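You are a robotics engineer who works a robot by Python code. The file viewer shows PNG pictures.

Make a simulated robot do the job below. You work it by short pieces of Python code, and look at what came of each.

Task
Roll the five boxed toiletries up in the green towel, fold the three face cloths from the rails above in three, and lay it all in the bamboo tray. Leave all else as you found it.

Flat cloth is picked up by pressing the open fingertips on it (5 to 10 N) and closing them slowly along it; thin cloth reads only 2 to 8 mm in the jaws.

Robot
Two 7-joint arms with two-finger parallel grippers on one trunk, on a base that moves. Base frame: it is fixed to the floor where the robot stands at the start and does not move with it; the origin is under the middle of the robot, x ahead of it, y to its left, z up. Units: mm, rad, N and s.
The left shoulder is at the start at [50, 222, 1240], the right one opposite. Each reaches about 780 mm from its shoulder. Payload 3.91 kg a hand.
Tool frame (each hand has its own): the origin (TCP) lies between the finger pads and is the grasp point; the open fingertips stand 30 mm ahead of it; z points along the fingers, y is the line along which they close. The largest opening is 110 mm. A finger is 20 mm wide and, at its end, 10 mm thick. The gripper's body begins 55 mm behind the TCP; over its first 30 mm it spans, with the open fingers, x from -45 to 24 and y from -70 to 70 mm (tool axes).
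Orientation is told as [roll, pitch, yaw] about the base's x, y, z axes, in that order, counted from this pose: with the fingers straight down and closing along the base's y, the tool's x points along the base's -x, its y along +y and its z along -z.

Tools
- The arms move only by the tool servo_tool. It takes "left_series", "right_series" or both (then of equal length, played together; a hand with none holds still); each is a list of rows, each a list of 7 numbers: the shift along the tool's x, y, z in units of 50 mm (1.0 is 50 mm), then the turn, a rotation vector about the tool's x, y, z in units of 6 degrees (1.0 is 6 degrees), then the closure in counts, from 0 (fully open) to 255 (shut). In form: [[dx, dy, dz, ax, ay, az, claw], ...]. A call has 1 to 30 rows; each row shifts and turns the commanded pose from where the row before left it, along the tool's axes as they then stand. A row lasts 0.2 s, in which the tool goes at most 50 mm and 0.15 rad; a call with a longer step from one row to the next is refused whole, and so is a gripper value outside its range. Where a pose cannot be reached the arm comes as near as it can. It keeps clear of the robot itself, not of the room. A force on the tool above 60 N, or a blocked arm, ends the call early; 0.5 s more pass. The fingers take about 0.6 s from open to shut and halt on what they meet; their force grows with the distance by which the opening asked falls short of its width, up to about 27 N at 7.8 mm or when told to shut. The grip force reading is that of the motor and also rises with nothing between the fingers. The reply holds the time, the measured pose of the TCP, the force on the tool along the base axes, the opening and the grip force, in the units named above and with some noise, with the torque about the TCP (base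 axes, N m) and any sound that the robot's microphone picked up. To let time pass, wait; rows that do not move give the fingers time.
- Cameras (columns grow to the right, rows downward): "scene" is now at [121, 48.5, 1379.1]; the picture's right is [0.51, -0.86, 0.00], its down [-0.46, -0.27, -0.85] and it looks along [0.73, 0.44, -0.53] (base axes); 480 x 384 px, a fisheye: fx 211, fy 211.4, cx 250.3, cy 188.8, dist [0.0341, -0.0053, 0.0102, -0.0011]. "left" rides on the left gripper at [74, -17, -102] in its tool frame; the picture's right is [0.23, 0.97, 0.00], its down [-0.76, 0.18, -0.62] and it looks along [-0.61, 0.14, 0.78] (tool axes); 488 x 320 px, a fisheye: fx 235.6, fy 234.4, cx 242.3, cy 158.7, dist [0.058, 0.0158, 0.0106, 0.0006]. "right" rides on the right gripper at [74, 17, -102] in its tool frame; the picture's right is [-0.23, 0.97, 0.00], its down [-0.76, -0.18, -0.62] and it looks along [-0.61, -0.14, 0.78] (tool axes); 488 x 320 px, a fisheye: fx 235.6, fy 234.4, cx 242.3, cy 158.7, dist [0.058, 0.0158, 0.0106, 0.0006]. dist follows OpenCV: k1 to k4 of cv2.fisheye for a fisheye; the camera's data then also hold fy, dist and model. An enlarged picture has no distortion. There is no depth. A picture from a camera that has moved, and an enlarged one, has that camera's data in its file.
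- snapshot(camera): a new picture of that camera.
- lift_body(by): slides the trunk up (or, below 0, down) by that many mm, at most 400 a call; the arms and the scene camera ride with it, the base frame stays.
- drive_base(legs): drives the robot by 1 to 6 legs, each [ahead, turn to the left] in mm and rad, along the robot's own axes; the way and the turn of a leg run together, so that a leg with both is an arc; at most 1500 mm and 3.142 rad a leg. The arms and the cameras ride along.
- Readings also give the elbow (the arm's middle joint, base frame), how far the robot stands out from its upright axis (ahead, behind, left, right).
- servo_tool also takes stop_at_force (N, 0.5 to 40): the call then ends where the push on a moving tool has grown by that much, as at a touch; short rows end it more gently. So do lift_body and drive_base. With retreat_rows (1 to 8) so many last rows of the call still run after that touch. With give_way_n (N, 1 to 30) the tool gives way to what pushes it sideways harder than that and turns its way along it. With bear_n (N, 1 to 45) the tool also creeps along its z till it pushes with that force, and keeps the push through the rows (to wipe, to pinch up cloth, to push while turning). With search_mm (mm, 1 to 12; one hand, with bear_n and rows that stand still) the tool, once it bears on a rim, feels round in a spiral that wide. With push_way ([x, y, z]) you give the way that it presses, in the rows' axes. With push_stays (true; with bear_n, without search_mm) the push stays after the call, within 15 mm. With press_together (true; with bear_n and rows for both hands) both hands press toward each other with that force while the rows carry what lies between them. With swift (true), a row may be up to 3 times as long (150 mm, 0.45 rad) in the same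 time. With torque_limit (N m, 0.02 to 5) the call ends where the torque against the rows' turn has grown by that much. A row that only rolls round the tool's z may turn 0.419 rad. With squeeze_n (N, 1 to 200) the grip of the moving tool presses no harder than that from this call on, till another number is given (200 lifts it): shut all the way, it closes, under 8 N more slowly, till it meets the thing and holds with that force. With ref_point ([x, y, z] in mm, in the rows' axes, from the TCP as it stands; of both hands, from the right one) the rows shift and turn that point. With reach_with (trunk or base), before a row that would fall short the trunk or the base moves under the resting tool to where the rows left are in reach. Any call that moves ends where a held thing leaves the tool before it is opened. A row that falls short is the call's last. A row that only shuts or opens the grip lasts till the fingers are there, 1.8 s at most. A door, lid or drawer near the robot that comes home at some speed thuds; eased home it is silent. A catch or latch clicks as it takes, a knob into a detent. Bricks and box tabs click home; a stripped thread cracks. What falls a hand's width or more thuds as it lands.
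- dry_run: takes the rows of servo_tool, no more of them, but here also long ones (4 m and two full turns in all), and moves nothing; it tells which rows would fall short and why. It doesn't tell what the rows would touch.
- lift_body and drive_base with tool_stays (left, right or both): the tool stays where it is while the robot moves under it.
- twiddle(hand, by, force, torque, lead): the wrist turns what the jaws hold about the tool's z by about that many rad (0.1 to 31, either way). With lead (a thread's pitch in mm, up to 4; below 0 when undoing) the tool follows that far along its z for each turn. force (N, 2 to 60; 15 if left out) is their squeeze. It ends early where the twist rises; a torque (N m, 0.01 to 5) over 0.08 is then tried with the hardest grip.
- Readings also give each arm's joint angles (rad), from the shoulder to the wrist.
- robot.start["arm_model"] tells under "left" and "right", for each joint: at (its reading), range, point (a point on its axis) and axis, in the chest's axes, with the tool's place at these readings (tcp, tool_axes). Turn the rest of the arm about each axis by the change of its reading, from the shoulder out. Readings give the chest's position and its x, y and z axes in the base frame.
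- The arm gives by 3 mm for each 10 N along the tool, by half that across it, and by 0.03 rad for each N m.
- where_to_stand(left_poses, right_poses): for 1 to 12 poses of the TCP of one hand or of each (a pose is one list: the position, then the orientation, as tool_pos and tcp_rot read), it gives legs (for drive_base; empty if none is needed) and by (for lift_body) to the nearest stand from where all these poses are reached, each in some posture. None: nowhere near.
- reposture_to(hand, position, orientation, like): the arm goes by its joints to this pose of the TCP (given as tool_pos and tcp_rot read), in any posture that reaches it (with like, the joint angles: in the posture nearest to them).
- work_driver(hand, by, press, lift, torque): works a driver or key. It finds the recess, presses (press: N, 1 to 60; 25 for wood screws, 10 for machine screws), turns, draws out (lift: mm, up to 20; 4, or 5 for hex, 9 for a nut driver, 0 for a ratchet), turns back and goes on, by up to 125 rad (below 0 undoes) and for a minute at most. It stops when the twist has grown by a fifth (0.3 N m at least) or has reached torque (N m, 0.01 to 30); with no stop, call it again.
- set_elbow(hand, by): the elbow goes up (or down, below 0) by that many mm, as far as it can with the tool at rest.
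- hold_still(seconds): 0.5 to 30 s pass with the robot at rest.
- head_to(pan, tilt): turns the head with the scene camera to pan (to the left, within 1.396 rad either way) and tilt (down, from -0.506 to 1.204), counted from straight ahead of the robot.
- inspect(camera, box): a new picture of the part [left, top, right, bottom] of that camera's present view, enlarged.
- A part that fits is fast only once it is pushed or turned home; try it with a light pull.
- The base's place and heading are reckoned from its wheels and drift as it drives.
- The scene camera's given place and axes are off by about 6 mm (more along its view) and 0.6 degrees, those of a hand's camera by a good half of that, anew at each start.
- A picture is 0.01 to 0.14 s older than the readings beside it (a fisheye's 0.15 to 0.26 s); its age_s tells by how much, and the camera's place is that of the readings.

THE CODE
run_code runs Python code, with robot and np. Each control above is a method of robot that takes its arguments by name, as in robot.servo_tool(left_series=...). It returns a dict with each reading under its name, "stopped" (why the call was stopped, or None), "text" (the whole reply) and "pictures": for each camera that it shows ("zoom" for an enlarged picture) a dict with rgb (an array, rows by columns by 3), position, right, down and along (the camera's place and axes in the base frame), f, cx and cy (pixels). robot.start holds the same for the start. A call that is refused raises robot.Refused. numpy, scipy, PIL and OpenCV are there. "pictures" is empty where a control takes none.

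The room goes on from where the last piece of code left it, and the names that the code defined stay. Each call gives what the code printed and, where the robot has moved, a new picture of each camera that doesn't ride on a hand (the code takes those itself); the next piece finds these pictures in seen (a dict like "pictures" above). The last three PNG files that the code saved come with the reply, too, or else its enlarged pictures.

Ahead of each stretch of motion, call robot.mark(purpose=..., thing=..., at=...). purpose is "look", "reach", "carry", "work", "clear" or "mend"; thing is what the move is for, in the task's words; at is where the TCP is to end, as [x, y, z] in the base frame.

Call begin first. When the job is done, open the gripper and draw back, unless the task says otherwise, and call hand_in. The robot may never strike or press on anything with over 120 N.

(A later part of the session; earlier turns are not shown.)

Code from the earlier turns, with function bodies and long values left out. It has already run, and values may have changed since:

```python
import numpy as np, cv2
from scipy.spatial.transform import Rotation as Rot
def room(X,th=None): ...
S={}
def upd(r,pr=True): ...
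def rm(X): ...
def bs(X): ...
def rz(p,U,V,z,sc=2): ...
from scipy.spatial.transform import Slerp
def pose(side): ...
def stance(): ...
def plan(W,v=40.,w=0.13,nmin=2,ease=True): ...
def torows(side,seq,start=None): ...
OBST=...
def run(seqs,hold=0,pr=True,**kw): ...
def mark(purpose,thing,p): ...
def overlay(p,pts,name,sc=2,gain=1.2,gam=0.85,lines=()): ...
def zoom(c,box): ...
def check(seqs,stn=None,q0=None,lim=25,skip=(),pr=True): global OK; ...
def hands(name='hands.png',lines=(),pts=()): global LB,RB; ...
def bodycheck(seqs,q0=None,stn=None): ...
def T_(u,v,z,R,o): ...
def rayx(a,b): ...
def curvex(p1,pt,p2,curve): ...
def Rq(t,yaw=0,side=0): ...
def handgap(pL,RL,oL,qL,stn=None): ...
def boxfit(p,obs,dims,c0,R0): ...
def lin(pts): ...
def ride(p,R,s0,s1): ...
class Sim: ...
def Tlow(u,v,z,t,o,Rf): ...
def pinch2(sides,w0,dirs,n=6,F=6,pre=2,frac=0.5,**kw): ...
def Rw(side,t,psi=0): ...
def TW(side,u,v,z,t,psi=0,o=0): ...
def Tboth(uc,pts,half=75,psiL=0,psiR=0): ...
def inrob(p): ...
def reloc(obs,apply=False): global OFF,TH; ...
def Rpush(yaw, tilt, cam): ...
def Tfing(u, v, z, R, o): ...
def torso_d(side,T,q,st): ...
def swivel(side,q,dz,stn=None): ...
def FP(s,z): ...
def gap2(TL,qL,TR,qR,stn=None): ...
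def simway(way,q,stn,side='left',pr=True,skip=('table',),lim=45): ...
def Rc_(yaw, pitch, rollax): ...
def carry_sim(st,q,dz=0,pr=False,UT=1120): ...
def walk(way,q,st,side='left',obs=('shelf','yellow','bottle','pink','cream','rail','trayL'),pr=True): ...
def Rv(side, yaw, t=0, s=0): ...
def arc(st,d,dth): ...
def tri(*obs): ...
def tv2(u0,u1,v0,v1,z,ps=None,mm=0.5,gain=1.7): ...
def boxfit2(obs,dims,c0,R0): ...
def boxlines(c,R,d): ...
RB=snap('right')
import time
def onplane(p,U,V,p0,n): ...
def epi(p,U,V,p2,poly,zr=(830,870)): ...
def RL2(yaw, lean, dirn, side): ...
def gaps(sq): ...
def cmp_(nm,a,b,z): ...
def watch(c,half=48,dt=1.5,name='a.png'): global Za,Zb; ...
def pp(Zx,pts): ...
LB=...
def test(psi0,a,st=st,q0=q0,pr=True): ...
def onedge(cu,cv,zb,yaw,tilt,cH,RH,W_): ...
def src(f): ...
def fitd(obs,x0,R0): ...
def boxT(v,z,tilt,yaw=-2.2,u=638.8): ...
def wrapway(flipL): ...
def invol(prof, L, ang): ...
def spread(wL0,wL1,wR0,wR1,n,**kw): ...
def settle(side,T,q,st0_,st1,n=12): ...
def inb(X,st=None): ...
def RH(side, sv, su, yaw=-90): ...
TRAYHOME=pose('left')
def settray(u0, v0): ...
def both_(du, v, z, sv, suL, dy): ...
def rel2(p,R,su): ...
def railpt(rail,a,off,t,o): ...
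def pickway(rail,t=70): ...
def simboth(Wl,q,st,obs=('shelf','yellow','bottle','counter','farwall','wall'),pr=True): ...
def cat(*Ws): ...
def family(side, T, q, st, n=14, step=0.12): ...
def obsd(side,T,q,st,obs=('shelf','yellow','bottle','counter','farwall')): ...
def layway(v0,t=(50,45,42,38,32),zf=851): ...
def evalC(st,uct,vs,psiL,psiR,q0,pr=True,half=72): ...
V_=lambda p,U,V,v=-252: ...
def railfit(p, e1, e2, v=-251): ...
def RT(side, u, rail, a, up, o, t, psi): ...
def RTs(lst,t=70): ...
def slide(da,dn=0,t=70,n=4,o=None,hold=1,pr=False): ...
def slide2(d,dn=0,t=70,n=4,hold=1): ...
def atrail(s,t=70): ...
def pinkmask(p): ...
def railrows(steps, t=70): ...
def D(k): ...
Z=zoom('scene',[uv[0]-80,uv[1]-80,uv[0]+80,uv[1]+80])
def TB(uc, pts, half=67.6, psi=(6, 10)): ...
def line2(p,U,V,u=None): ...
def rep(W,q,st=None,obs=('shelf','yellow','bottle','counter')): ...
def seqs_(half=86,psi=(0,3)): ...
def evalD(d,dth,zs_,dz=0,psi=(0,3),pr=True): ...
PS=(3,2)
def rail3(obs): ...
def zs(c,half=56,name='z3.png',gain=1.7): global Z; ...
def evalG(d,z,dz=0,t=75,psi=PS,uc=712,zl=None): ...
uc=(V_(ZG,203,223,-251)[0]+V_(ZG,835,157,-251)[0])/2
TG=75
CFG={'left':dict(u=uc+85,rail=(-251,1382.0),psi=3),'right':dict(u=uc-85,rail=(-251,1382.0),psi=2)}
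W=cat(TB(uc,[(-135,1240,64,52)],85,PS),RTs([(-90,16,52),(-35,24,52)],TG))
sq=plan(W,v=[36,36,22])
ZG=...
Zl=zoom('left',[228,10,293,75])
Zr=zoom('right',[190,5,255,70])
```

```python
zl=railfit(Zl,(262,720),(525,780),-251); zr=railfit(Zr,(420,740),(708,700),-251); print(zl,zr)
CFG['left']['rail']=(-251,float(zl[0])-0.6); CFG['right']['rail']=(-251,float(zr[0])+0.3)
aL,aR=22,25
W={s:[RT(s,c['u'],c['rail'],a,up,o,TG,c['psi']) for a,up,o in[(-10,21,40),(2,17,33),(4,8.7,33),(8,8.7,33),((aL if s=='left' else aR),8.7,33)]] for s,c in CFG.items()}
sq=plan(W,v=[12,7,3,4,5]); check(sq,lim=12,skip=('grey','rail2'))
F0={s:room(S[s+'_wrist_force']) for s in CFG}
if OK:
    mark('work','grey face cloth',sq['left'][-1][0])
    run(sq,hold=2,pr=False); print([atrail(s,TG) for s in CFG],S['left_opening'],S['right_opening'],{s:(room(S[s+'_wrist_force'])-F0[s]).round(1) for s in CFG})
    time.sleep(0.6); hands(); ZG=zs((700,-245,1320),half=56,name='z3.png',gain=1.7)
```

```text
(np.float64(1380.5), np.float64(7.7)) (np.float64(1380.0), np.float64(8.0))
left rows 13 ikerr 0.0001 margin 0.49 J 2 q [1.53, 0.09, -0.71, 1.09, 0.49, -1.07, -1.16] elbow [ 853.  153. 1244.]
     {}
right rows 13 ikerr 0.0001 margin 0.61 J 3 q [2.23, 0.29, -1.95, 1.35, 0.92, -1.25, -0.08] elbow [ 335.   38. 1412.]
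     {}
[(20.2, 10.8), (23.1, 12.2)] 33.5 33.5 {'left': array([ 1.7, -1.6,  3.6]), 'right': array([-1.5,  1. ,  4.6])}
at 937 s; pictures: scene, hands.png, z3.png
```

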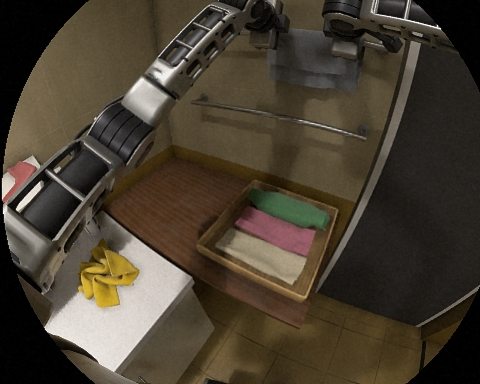

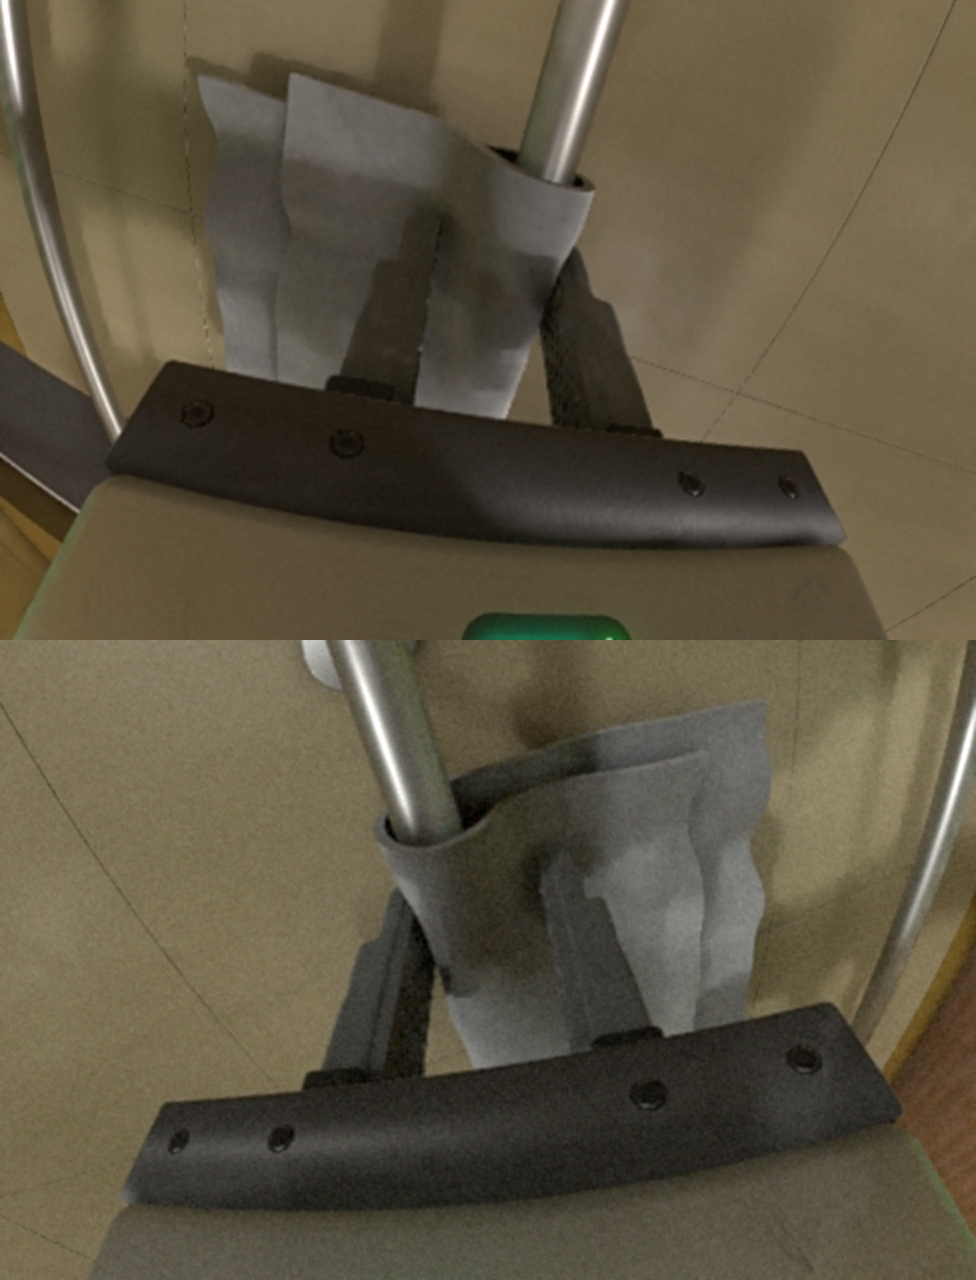

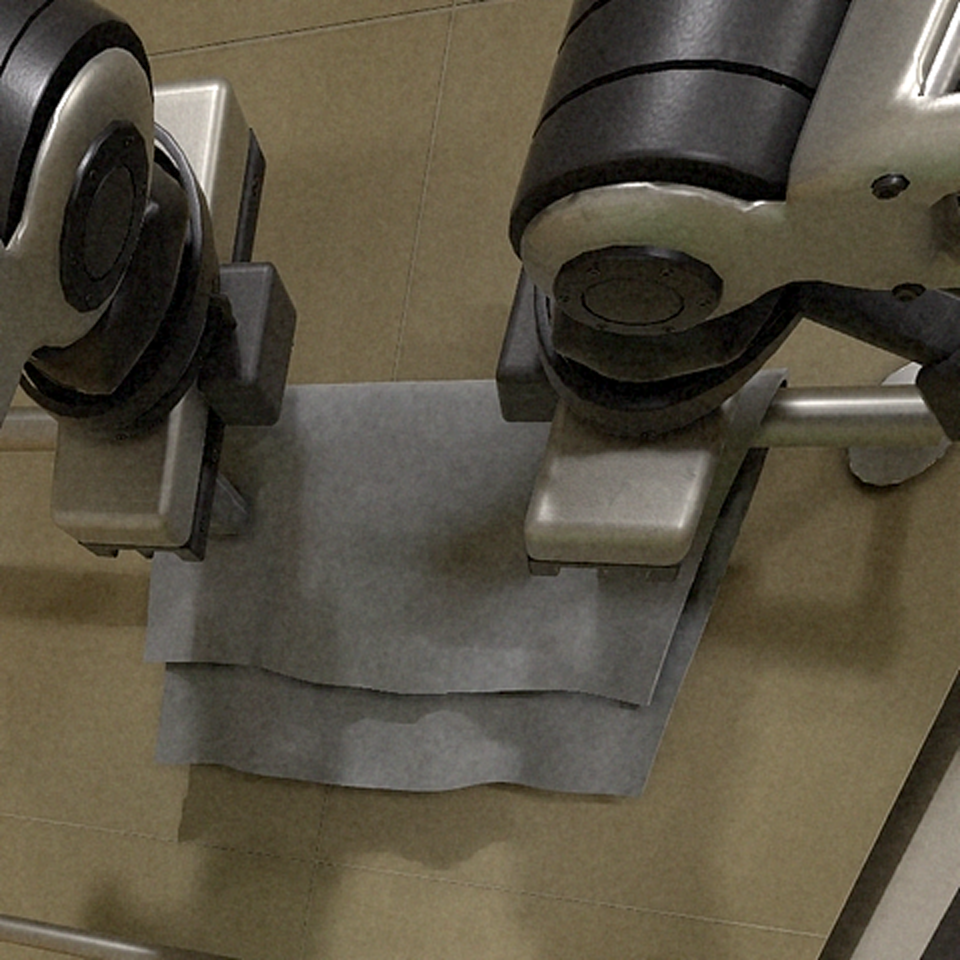

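```python
fl=tri((LB,291,72),(ZG,144,660)); fr=tri((RB,704,112),(ZG,651,706)); bl=tri((LB,197,74),(ZG,154,764)); br=tri((RB,766,61),(ZG,643,797)); print(fl,fr,bl,br)
for b in(bl,br):
    B_=16.5+13.7+np.hypot(b[0][1]+262,b[0][2]-1380)+2; print('B',round(B_),'A',round(262-B_))
```

```text
(array([ 824.9, -269. , 1292.7]), np.float64(0.1)) (array([ 587.6, -267.3, 1290.7]), np.float64(1.1)) (array([ 817.9, -274.2, 1245.8]), np.float64(0.2)) (array([ 578.6, -277. , 1255.1]), np.float64(1.5))
B 167 A 95
B 158 A 104
at 937 s; pictures: none, as the robot has not moved
```

```python
dL,dR=-8.0,-13.0
steps=[(0,0,0),(0,0,0),(0,2.6,0),(0,2.6,0),(0,2.6,0),(0,2.5,0),(0,3.3,27),(D(0.2),0,27),(D(0.4),0,27),(D(0.4),0,27),(0,0,0),(0,0,0),(0,-2,0),(0,-2,0),(-1,-1.8,0)]+[(-3.2,0,0)]*8+[(-2,0,0)]
sq=railrows(steps,TG); check(sq,lim=10,skip=('grey','rail2'),pr=False)
if OK:
    run(sq,pr=False,squeeze_n=8); print([atrail(s,TG) for s in CFG],S['left_opening'],S['right_opening'],{s:S[s+'_gripper_force'] for s in CFG})
    time.sleep(0.4); hands(); ZG=zs((700,-245,1320),half=56,name='z3.png',gain=1.7)
```

```text
[(-14.5, 2.5), (-16.4, 2.2)] 4.6 4.1 {'left': 9.5, 'right': 23.5}
at 949 s; pictures: scene, hands.png, z3.png
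```

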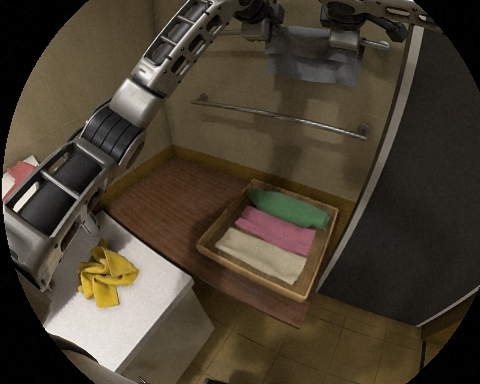

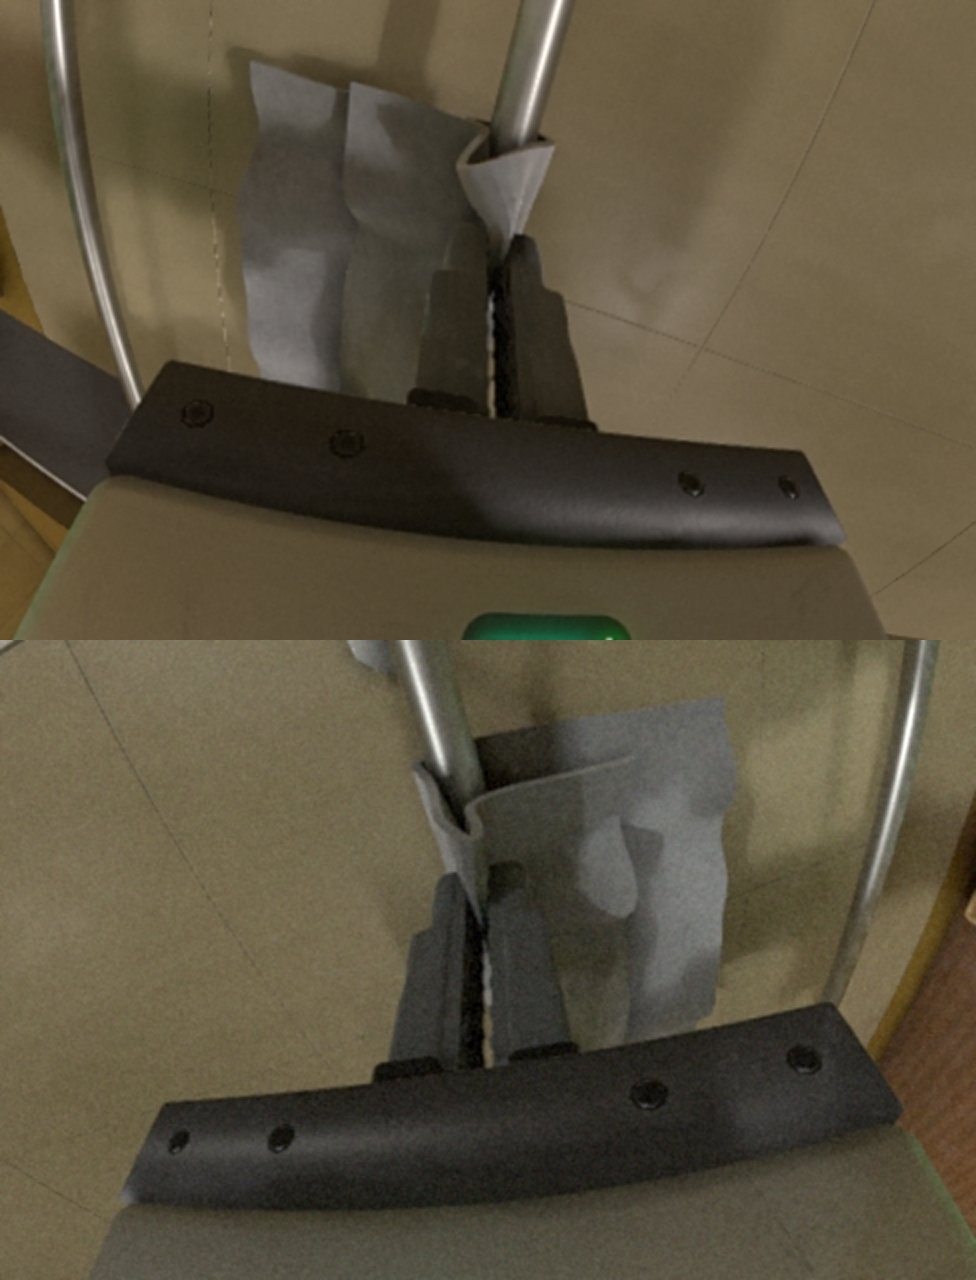

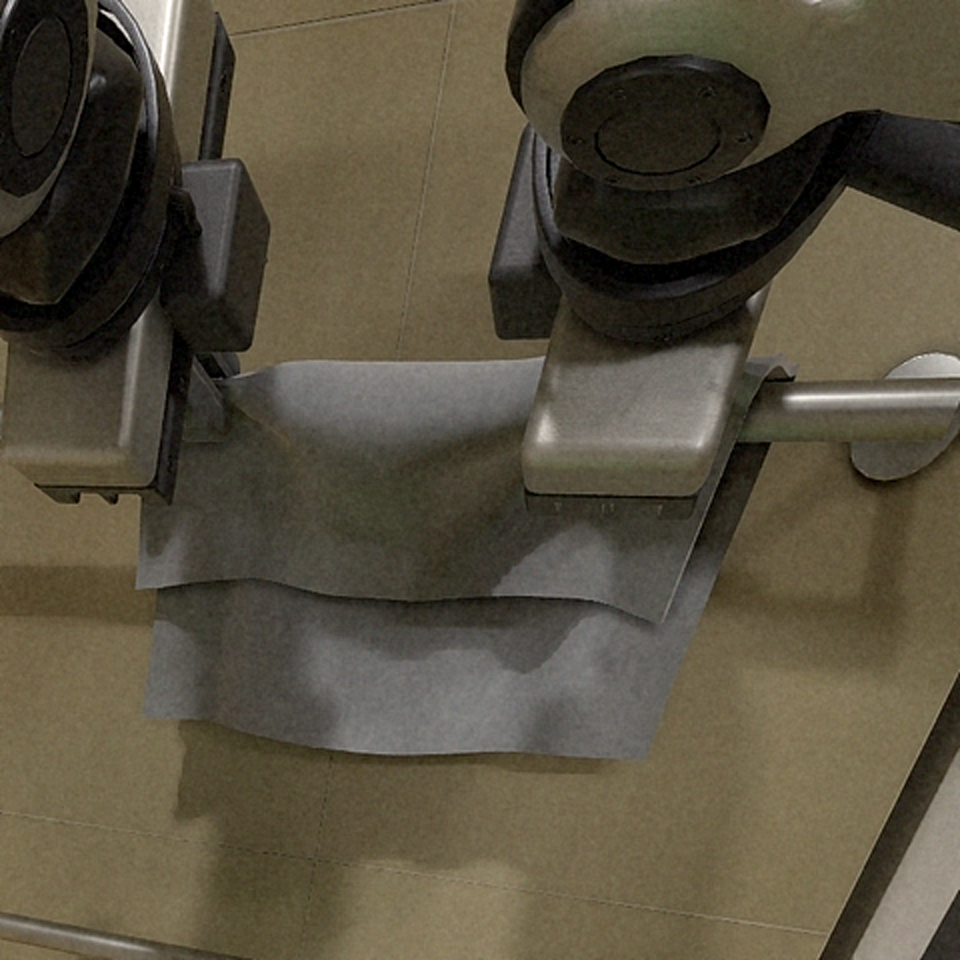

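```python
tips={s:(pose(s)[0]+30*pose(s)[1][:,2]) for s in CFG}; print(tips); HF=(tips['left'][0]-tips['right'][0])/2-0.4; UG=(tips['left'][0]+tips['right'][0])/2
W=TB(UG,[(-195,1394,75,0),(-130,1394,72,0),(-92,1370,68,0),(-85,1250,60,0),(-78,1110,50,0),(-22,1026,42,0)],HF,PS)
sq=plan(W,v=[14,18,20,28,28,20]); check(sq,lim=70,skip=('grey','rail2')); bodycheck(sq); print(gaps(sq))
```

```text
{'left': array([ 783.83, -237.03, 1383.85]), 'right': array([ 614.81, -235.19, 1384.69])}
left rows 25 ikerr 0.0 margin 0.31 J 6 q [0.74, 0.62, -0.81, 2.17, 0.53, -1.55, -0.86] elbow [ 951.  313. 1064.]
     {('elbow', 'shelf'): (38.5, 15)}
right rows 25 ikerr 0.0 margin 0.34 J 6 q [1.87, 0.18, -2.01, 2.08, 1.04, -1.54, 0.73] elbow [ 382.   -0. 1318.]
     {}
  torso left {}
  torso right {}
(72, 'wrist', 'wrist')
at 949 s; pictures: none, as the robot has not moved
```

```python
if OK:
    mark('carry','grey face cloth',sq['left'][-1][0]); run(sq,hold=1,squeeze_n=18); time.sleep(1.5); hands(); zs((700,-30,940),half=76,name='z3.png',gain=1.7)
```

```text
t=954.6 stopped=None base=[159.0, 616.8, -0.613] chest z=1239.7
left: p=[ 781.82   -1.49 1048.6 ] z=[0.06, -0.67, -0.74] y=[0.0, -0.75, 0.67] F=[-0.02  0.14 -2.  ] open=4.3 gf=15.4 elbow=[ 950.  312. 1064.]
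     q=[0.74, 0.61, -0.82, 2.16, 0.53, -1.56, -0.86]
right: p=[ 615.57   -1.25 1048.4 ] z=[0.03, -0.67, -0.74] y=[0.0, 0.74, -0.67] F=[ 0.64 -0.82 -2.2 ] open=4.3 gf=15.6 elbow=[ 385.    0. 1319.]
     q=[1.87, 0.18, -2.01, 2.08, 1.05, -1.54, 0.74]
  | left joints allow a turn about the tool's z of: [3.316, -2.618] | right joints allow a turn about the tool's z of: [2.618, -4.014] | stops so far: 3
   err {'left': [-0.0, 0.5, 0.3], 'right': [1.4, 0.7, 0.1]}
at 955 s; pictures: scene, hands.png, z3.png
```

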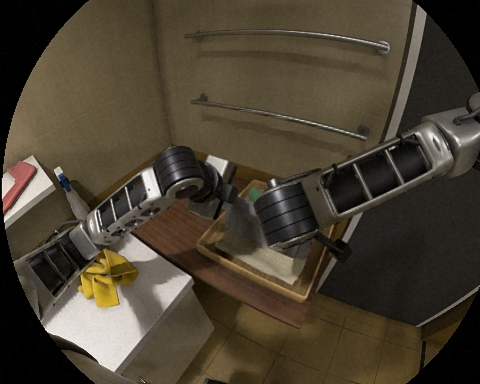

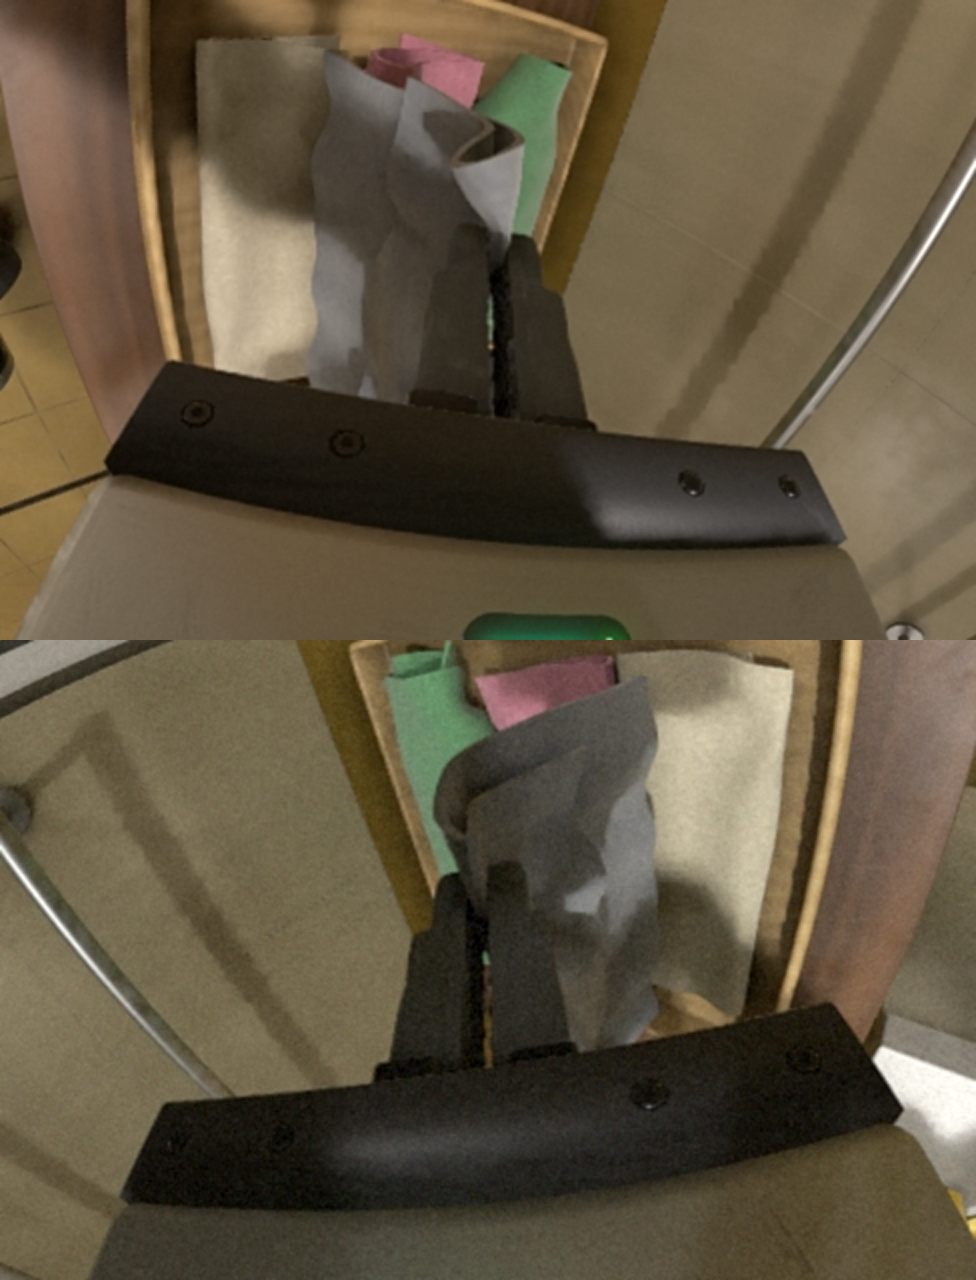

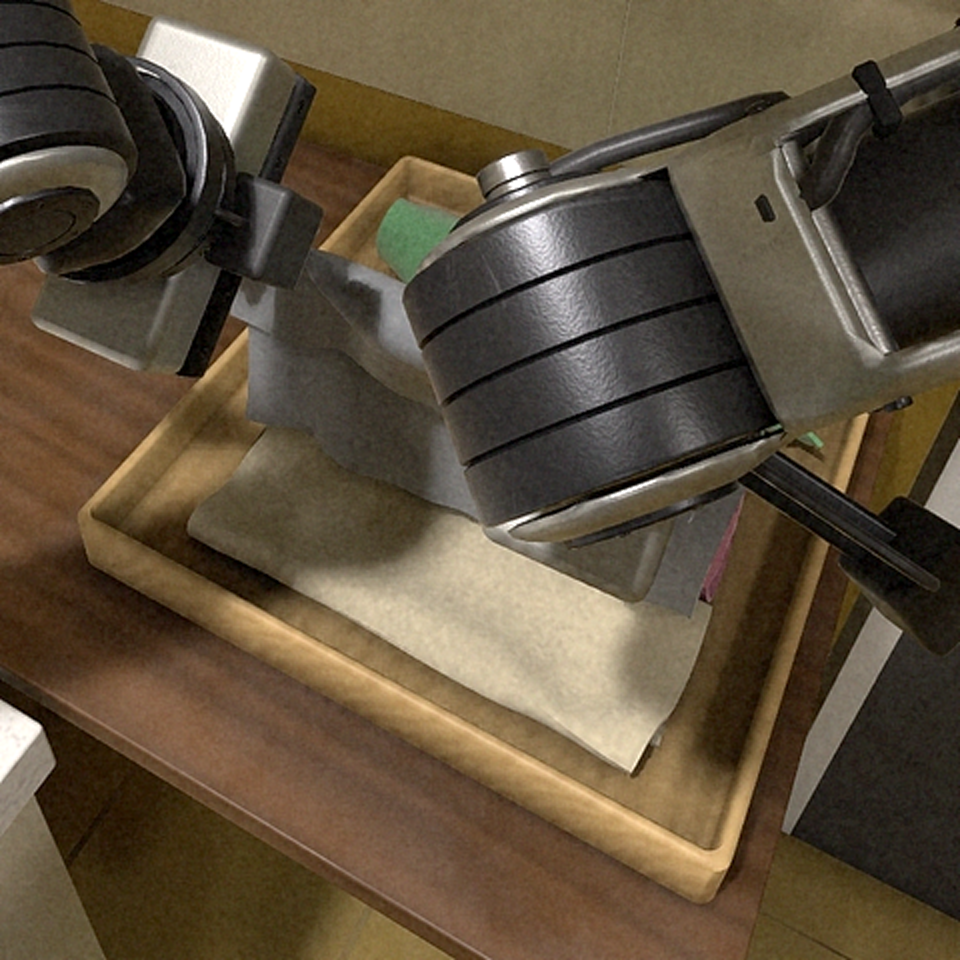

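```python
print('long L',tri((LB,328,51),(Z,247,418)),'short L',tri((LB,409,78),(Z,231,315)),'long R',tri((RB,646,36),(Z,692,617)))
for s in CFG:
    p,R=pose(s); print(s,(p+30*R[:,2]).round(1))
```

```text
long L (array([823.2, -29.5, 882.4]), np.float64(0.8)) short L (array([824.3, -26.5, 961.6]), np.float64(0.3)) long R (array([580.7, -31.8, 879.7]), np.float64(1.1))
left [ 783.5  -21.4 1026.3]
right [ 616.5  -21.4 1026.2]
at 955 s; pictures: none, as the robot has not moved
```

```python
HF=83.8
lay=[(-21,998,41,0),(-53,981,39,0),(-100,930,36,0)]
lay2=[(-92,916,35,0),(-75,899,31,0),(-54,882,26,0),(-43,872,22,0)]
sq=plan(TB(699,lay,HF,PS),v=10); check(plan(TB(699,lay+lay2,HF,PS),v=10),lim=50,skip=('grey','table'))
if OK:
    mark('work','grey face cloth',TB(699,lay2,HF,PS)['left'][-1][0]); run(sq,pr=False); print({s:(S[s+'_opening'],S[s+'_gripper_force']) for s in CFG})
    time.sleep(0.3); hands(); zs((700,-60,880),half=62,name='z3.png',gain=1.7)
```

```text
left rows 23 ikerr 0.0 margin 0.35 J 4 q [0.71, 0.45, -0.96, 1.66, 0.58, -1.44, -1.01] elbow [ 911.  289. 1040.]
     {}
right rows 23 ikerr 0.0 margin 0.41 J 3 q [1.57, 0.24, -2.13, 1.73, 1.05, -1.14, 0.49] elbow [ 368.  -13. 1228.]
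     {}
{'left': (4.3, 15.9), 'right': (4.3, 15.3)}
at 959 s; pictures: scene, hands.png, z3.png
```

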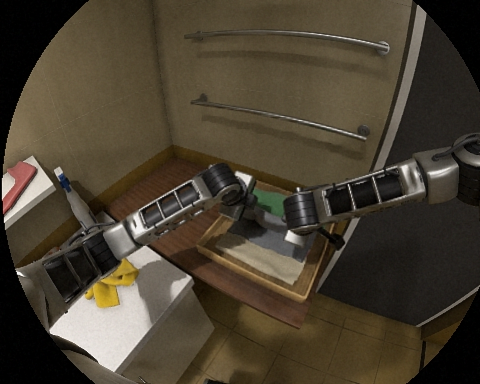

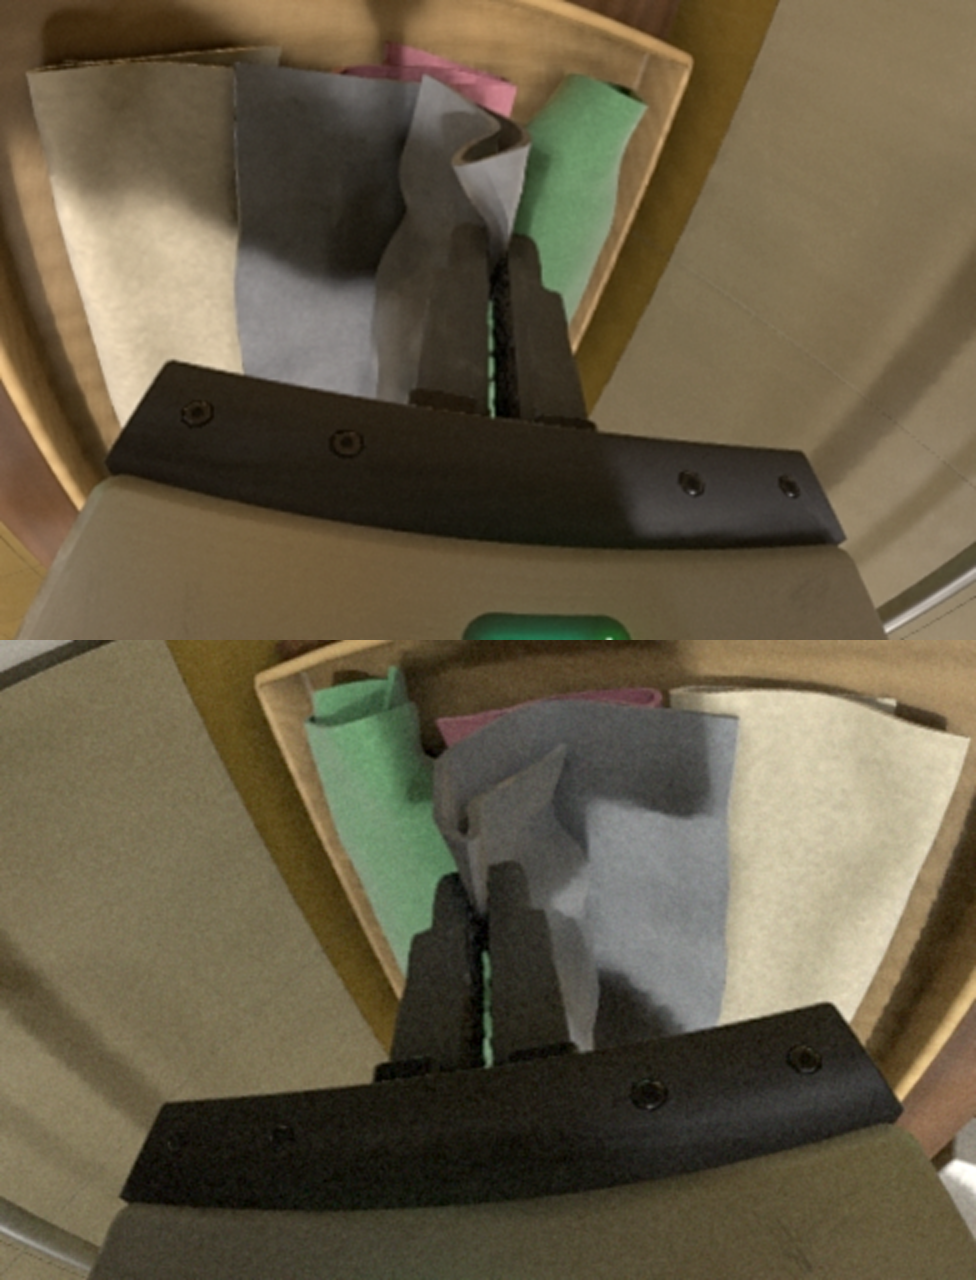

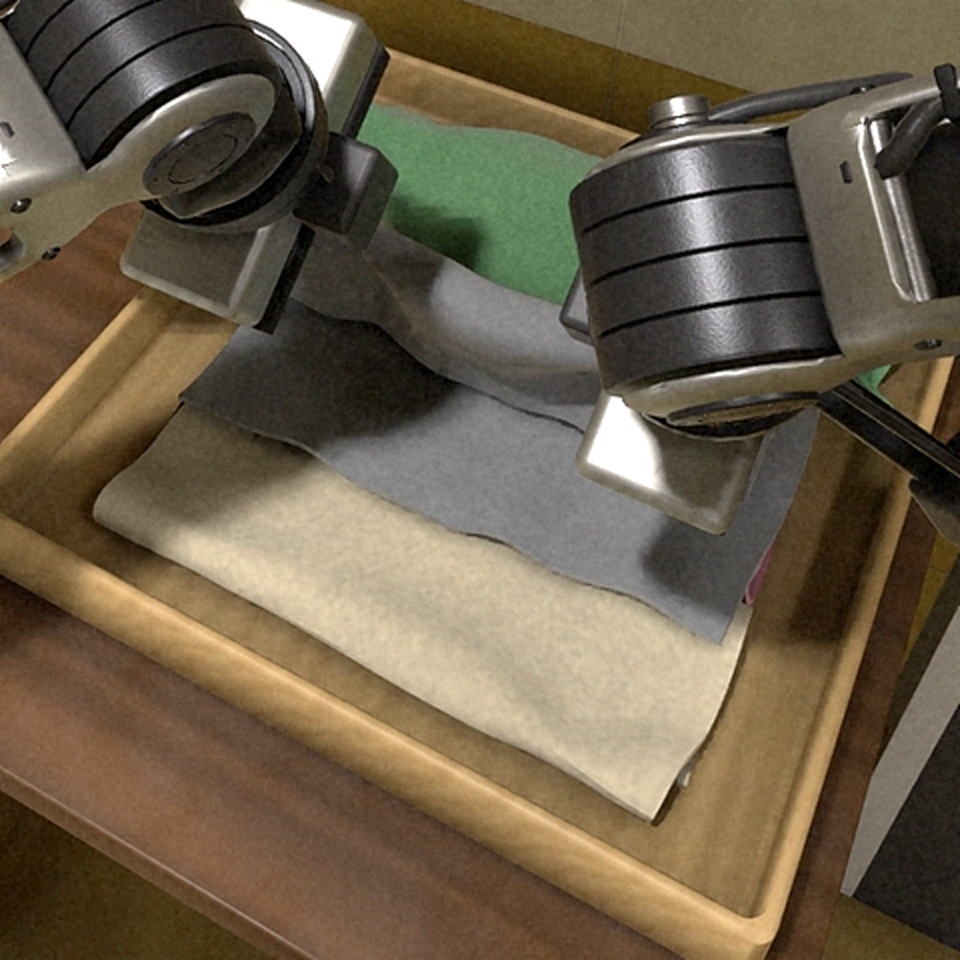

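```python
hl=tri((LB,234,64),(Z,179,400)); hr=tri((RB,740,76),(Z,721,644)); print(hl,hr)
print([rz(LB,U,V,857).round(1).tolist() for U,V in[(236,170),(236,280),(242,360)]],[rz(RB,U,V,857).round(1).tolist() for U,V in[(730,180),(727,290),(722,370)]],[rz(Z,U,V,857).round(1).tolist() for U,V in[(300,447),(400,505),(470,535),(620,592)]])
```

```text
(array([824.3, -36.1, 856.9]), np.float64(0.8)) (array([580.8, -36.8, 858.3]), np.float64(1.4))
[[785.6, -37.9, 857.0], [738.1, -35.9, 857.0], [693.7, -34.7, 857.0]] [[618.5, -38.8, 857.0], [670.1, -36.3, 857.0], [720.7, -33.2, 857.0]] [[766.0, -39.4, 857.0], [715.8, -34.4, 857.0], [684.8, -35.4, 857.0], [623.1, -40.6, 857.0]]
at 959 s; pictures: none, as the robot has not moved
```

```python
lay2=[(-95,917,35,0),(-79,900,31,0),(-59,884,26,0),(-48,875,22,0)]
sq=plan(TB(699,lay2,HF,PS),v=8); check(sq,lim=50,skip=('grey','table'),pr=False)
if OK:
    run(sq,pr=False); print({s:(S[s+'_opening'],S[s+'_gripper_force']) for s in CFG})
    time.sleep(0.3); hands(); zs((700,-60,870),half=60,name='z3.png',gain=1.7)
```

```text
{'left': (4.3, 15.5), 'right': (4.3, 15.2)}
at 962 s; pictures: scene, hands.png, z3.png
```

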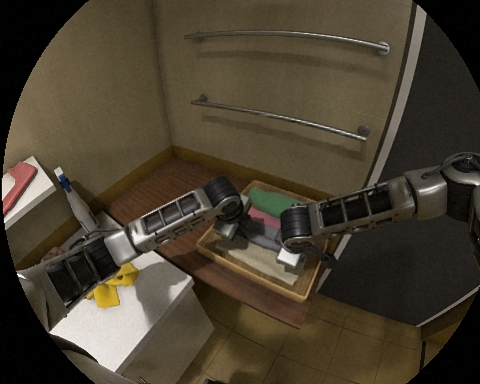

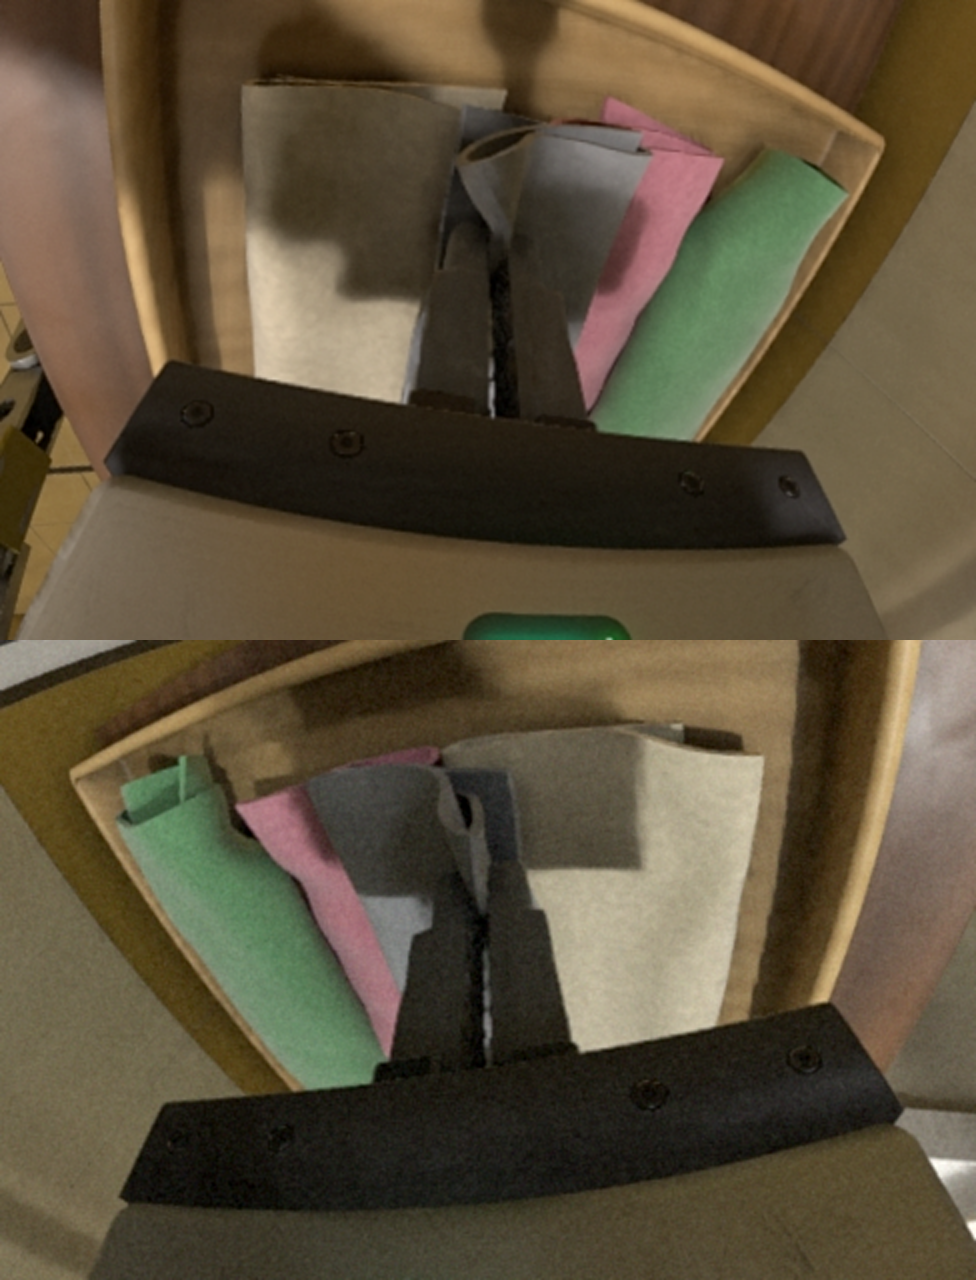

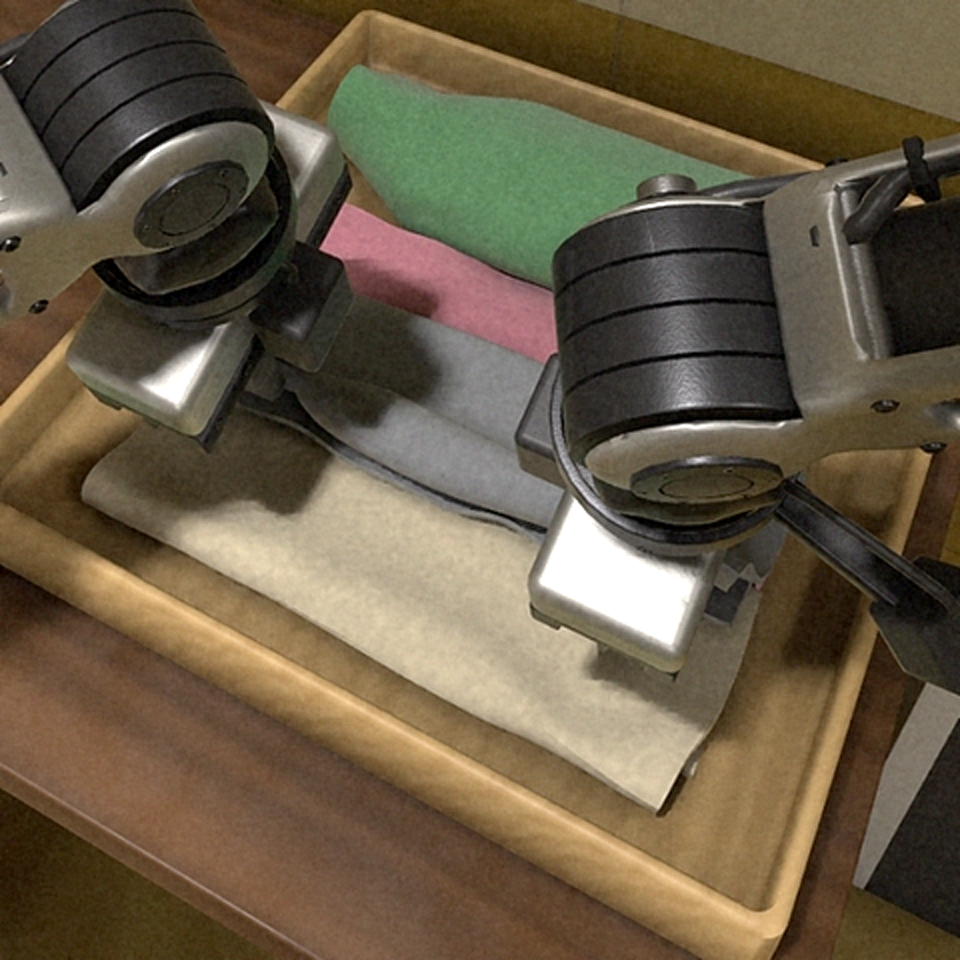

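```python
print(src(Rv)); print(TRAYHOME if 'TRAYHOME' in globals() else None)
st=stance(); qL=np.array(S['left_joint angles']); qR=np.array(S['right_joint angles'])
def evalT(vg,sv,yaw=0,st1=None,pr=True):
    st1=st1 or st
    R=RH('left',sv,0,yaw); R2=RH('left',sv,0,yaw)
    way=[pose('left')+(40,),TW('left',783,-48,915,24,3,44),T_(700,vg+10,950,Slerp([0,1],Rot.from_matrix([Rw('left',24,3),R]))(0.5).as_matrix(),36),T_(560,vg+20,925,R,30),T_(540.5,vg,851,R,30),T_(750,vg+10,851,R,7),T_(974,vg+20,851,R2,7),T_(974,vg+45,930,R2,30)]
    print('vg',vg,'sv',sv,'yaw',yaw); walk(way,qL,st1,obs=('shelf','yellow','bottle','counter','rail'))
for vg,sv in((-100,30),(-60,20),(-112,40)): evalT(vg,sv)
```

```text
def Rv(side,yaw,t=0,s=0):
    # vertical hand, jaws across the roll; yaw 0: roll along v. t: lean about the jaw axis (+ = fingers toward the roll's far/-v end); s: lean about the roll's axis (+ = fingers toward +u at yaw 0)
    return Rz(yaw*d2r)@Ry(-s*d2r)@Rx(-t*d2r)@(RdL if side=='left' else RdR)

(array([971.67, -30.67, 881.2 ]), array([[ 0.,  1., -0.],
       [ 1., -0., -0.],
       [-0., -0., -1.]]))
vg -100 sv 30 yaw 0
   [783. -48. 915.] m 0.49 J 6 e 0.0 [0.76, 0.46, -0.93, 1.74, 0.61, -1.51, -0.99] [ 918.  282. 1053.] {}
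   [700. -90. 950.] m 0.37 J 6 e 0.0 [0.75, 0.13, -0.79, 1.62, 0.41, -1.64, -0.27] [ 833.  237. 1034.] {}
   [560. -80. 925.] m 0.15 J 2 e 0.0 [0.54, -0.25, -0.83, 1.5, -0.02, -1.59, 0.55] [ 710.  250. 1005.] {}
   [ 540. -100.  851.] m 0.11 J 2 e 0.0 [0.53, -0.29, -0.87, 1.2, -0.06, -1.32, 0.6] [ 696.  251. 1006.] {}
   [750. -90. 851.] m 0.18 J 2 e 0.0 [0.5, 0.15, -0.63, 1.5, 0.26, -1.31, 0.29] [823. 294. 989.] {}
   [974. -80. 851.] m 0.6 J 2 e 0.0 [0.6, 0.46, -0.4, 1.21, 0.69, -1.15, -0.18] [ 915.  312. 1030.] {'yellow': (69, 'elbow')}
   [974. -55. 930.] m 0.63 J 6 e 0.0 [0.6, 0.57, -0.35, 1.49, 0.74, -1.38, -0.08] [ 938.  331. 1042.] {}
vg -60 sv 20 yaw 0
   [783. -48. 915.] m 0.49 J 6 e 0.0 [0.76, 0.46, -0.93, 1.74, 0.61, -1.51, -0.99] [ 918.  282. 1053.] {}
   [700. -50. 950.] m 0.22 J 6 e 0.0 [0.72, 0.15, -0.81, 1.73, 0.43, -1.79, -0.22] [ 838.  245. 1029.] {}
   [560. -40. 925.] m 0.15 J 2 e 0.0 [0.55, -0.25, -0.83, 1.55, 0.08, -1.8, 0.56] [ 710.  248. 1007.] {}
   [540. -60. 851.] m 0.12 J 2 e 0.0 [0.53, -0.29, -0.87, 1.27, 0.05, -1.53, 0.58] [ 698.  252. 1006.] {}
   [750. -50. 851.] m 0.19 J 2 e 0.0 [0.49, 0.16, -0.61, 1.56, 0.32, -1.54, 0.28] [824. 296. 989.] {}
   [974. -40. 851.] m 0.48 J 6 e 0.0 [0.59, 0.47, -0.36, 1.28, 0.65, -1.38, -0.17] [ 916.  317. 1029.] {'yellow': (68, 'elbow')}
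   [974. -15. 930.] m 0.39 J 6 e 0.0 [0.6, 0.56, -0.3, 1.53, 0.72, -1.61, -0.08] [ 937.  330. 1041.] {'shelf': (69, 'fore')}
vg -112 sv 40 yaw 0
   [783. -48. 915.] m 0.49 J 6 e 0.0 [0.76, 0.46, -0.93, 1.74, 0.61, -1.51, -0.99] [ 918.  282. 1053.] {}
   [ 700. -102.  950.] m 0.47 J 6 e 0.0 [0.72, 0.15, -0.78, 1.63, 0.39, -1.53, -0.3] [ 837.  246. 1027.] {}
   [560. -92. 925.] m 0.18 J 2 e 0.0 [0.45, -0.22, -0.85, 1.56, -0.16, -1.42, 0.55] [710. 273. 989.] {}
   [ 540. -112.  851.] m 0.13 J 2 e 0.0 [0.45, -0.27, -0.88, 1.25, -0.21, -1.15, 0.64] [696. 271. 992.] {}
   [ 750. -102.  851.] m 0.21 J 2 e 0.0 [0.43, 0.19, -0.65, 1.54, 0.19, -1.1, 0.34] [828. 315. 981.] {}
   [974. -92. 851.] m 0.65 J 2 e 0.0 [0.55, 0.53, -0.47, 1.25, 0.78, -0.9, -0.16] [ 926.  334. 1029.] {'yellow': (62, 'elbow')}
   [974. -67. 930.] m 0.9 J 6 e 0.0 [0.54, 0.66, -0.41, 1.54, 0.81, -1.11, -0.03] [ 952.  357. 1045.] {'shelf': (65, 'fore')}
at 962 s; pictures: none, as the robot has not moved
```

```python
RT30=RH('left',33,0,0); VG=-105
Rm=Slerp([0,1],Rot.from_matrix([Rw('left',24,3),RT30]))
rows0=TB(699,[(-48,875,22,14),(-47.7,876,22,26),(-47,879,22,38)],HF,PS)
Wl=[TW('left',783,-48,910,23,3,44),T_(765,-60,955,Rm(0.15).as_matrix(),44),T_(680,-85,965,Rm(0.55).as_matrix(),40),T_(575,-80,945,RT30,32),T_(541,VG+26,892,RT30,30)]
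Wr=[TW('right',615.5,-48,910,23,2,44),TW('right',560,-55,975,26,2,44),TW('right',420,-60,1010,28,0,50),TW('right',320,-50,1010,28,0,50),TW('right',290,-40,1005,28,0,50)]
sq1=plan({'left':Wl,'right':Wr},v=[12,24,36,34,18],w=0.13)
k0=next(i for i,(p,R,o) in enumerate(sq1['left']) if (p+30*R[:,2])[2]>883)
sq={s:rows0[s]+[(p,R,max(o,40) if i<5 else o) for i,(p,R,o) in enumerate(sq1[s][k0:])] for s in CFG}
OBST.pop('grey',None); OBST['load']=([574,-265,830],[830,35,886])
check(sq,lim=25,skip=('table','load')); bodycheck(sq); print(gaps(sq)); print([(p+30*R[:,2]).round().tolist() for p,R,o in sq['left']])
check({s:sq[s][6:] for s in sq},lim=30,skip=('table',));
```

```text
left rows 24 ikerr 0.0001 margin 0.16 J 2 q [0.49, -0.24, -0.91, 1.44, -0.08, -1.45, 0.62] elbow [706. 263. 996.]
     {('tip', 'trayN'): (18.4, 23)}
right rows 24 ikerr 0.0001 margin 0.02 J 4 q [2.2, 1.73, -2.37, 2.5, 0.93, -1.35, -0.37] elbow [  36.  199. 1211.]
     {}
  torso left {'elbow': (28, 23)}
  torso right {}
(71, 'wrist', 'wrist')
[[783.0, -48.0, 875.0], [783.0, -48.0, 876.0], [783.0, -47.0, 879.0], [783.0, -48.0, 890.0], [783.0, -48.0, 902.0], [783.0, -48.0, 915.0], [779.0, -51.0, 930.0], [774.0, -55.0, 944.0], [767.0, -59.0, 954.0], [757.0, -64.0, 958.0], [741.0, -70.0, 960.0], [722.0, -77.0, 963.0], [701.0, -82.0, 964.0], [682.0, -85.0, 965.0], [662.0, -85.0, 964.0], [641.0, -84.0, 962.0], [620.0, -83.0, 959.0], [600.0, -81.0, 954.0], [583.0, -80.0, 949.0], [570.0, -80.0, 942.0], [559.0, -79.0, 930.0], [549.0, -79.0, 913.0], [543.0, -79.0, 899.0], [541.0, -79.0, 892.0]]
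left rows 18 ikerr 0.0 margin 0.16 J 2 q [0.49, -0.24, -0.91, 1.44, -0.08, -1.45, 0.62] elbow [706. 263. 996.]
     {('tip', 'load'): (8.0, 17), ('tip', 'trayN'): (18.4, 17), ('fing', 'load'): (21.9, 17)}
right rows 18 ikerr 0.0001 margin 0.02 J 4 q [2.21, 1.73, -2.37, 2.5, 0.93, -1.35, -0.37] elbow [  36.  199. 1211.]
     {}
at 962 s; pictures: none, as the robot has not moved
```

```python
Wr=[TW('right',615.5,-48,910,23,2,44),TW('right',575,-60,965,26,2,44),TW('right',480,-95,1000,30,0,50),TW('right',400,-120,1005,34,0,50),TW('right',380,-125,1005,35,0,50)]
sq1=plan({'left':Wl,'right':Wr},v=[12,24,36,34,18],w=0.13)
k0=next(i for i,(p,R,o) in enumerate(sq1['left']) if (p+30*R[:,2])[2]>883)
sq={s:rows0[s]+[(p,R,max(o,40) if i<5 else o) for i,(p,R,o) in enumerate(sq1[s][k0:])] for s in CFG}
check(sq,lim=25,skip=('table','load')); bodycheck(sq); print(gaps(sq))
for s in CFG:
    try: print(robot.dry_run(**{s+'_series':torows(s,sq[s])})['text'][:400])
    except Exception as e: print(e)
```

```text
left rows 24 ikerr 0.0001 margin 0.16 J 2 q [0.49, -0.24, -0.91, 1.44, -0.08, -1.45, 0.62] elbow [706. 263. 996.]
     {('tip', 'trayN'): (18.4, 23)}
right rows 24 ikerr 0.0001 margin 0.23 J 3 q [2.04, 1.11, -2.34, 2.24, 0.86, -1.16, 0.1] elbow [ 121.   66. 1296.]
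     {}
  torso left {'elbow': (28, 23)}
  torso right {}
(71, 'wrist', 'wrist')
left hand would fall short: row 14, 15, 16, 17, 18, 19, 20, 21, 22, 23, 24 (row 14: the arm would meet the other arm; short by 9.0 mm and 0.07 rad; the last pose is in reach with the trunk moved by -300.0 mm; with reach_with the robot looks for a place from which the rows are in reach)
every row is in reach
at 962 s; pictures: scene
```

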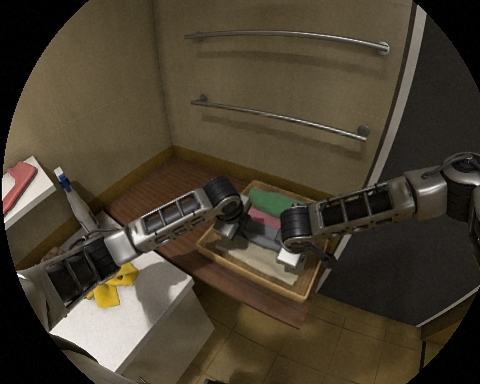

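```python
txt=robot.dry_run(**{s+'_series':torows(s,sq[s]) for s in CFG})['text']; print(txt[:600])
if OK and 'fall short' not in txt:
    mark('clear','grey face cloth',sq['left'][7][0])
    run({s:sq[s][:8] for s in sq},pr=False) if False else None
    robot.mark(purpose='clear',thing='grey face cloth',at=[float(x) for x in bs(sq['left'][-1][0])])
    run(sq,hold=1); time.sleep(0.4); hands(); zs((700,-90,860),half=66,name='z3.png',gain=1.7)
```

```text
every row is in reach
t=966.9 stopped=None base=[159.0, 616.8, -0.613] chest z=1240.1
left: p=[540.58 -61.78 917.4 ] z=[-0.01, -0.54, -0.84] y=[1.0, -0.01, -0.0] F=[ 0.18  0.6  -0.5 ] open=31.3 gf=0.0 elbow=[706. 264. 995.]
     q=[0.49, -0.24, -0.91, 1.45, -0.08, -1.46, 0.61]
right: p=[ 380.35 -109.28 1029.3 ] z=[0.0, -0.57, -0.82] y=[-0.01, 0.82, -0.57] F=[ 3.03  0.3  -1.5 ] open=50.2 gf=0.1 elbow=[ 112.   69. 1268.]
     q=[1.86, 1.17, -2.11, 2.24, 0.85, -1.23, 0.02]
  | left joints allow a turn about the tool's z of: [4.887, 0.0] | right joints allow a turn about the tool's z of: [3.142, -3.142] | stops so far: 3
   err {'left': [-0.4, 0.9, 0.2], 'right': [0.4, -1.5, -0.3]}
at 967 s; pictures: scene, hands.png, z3.png
```

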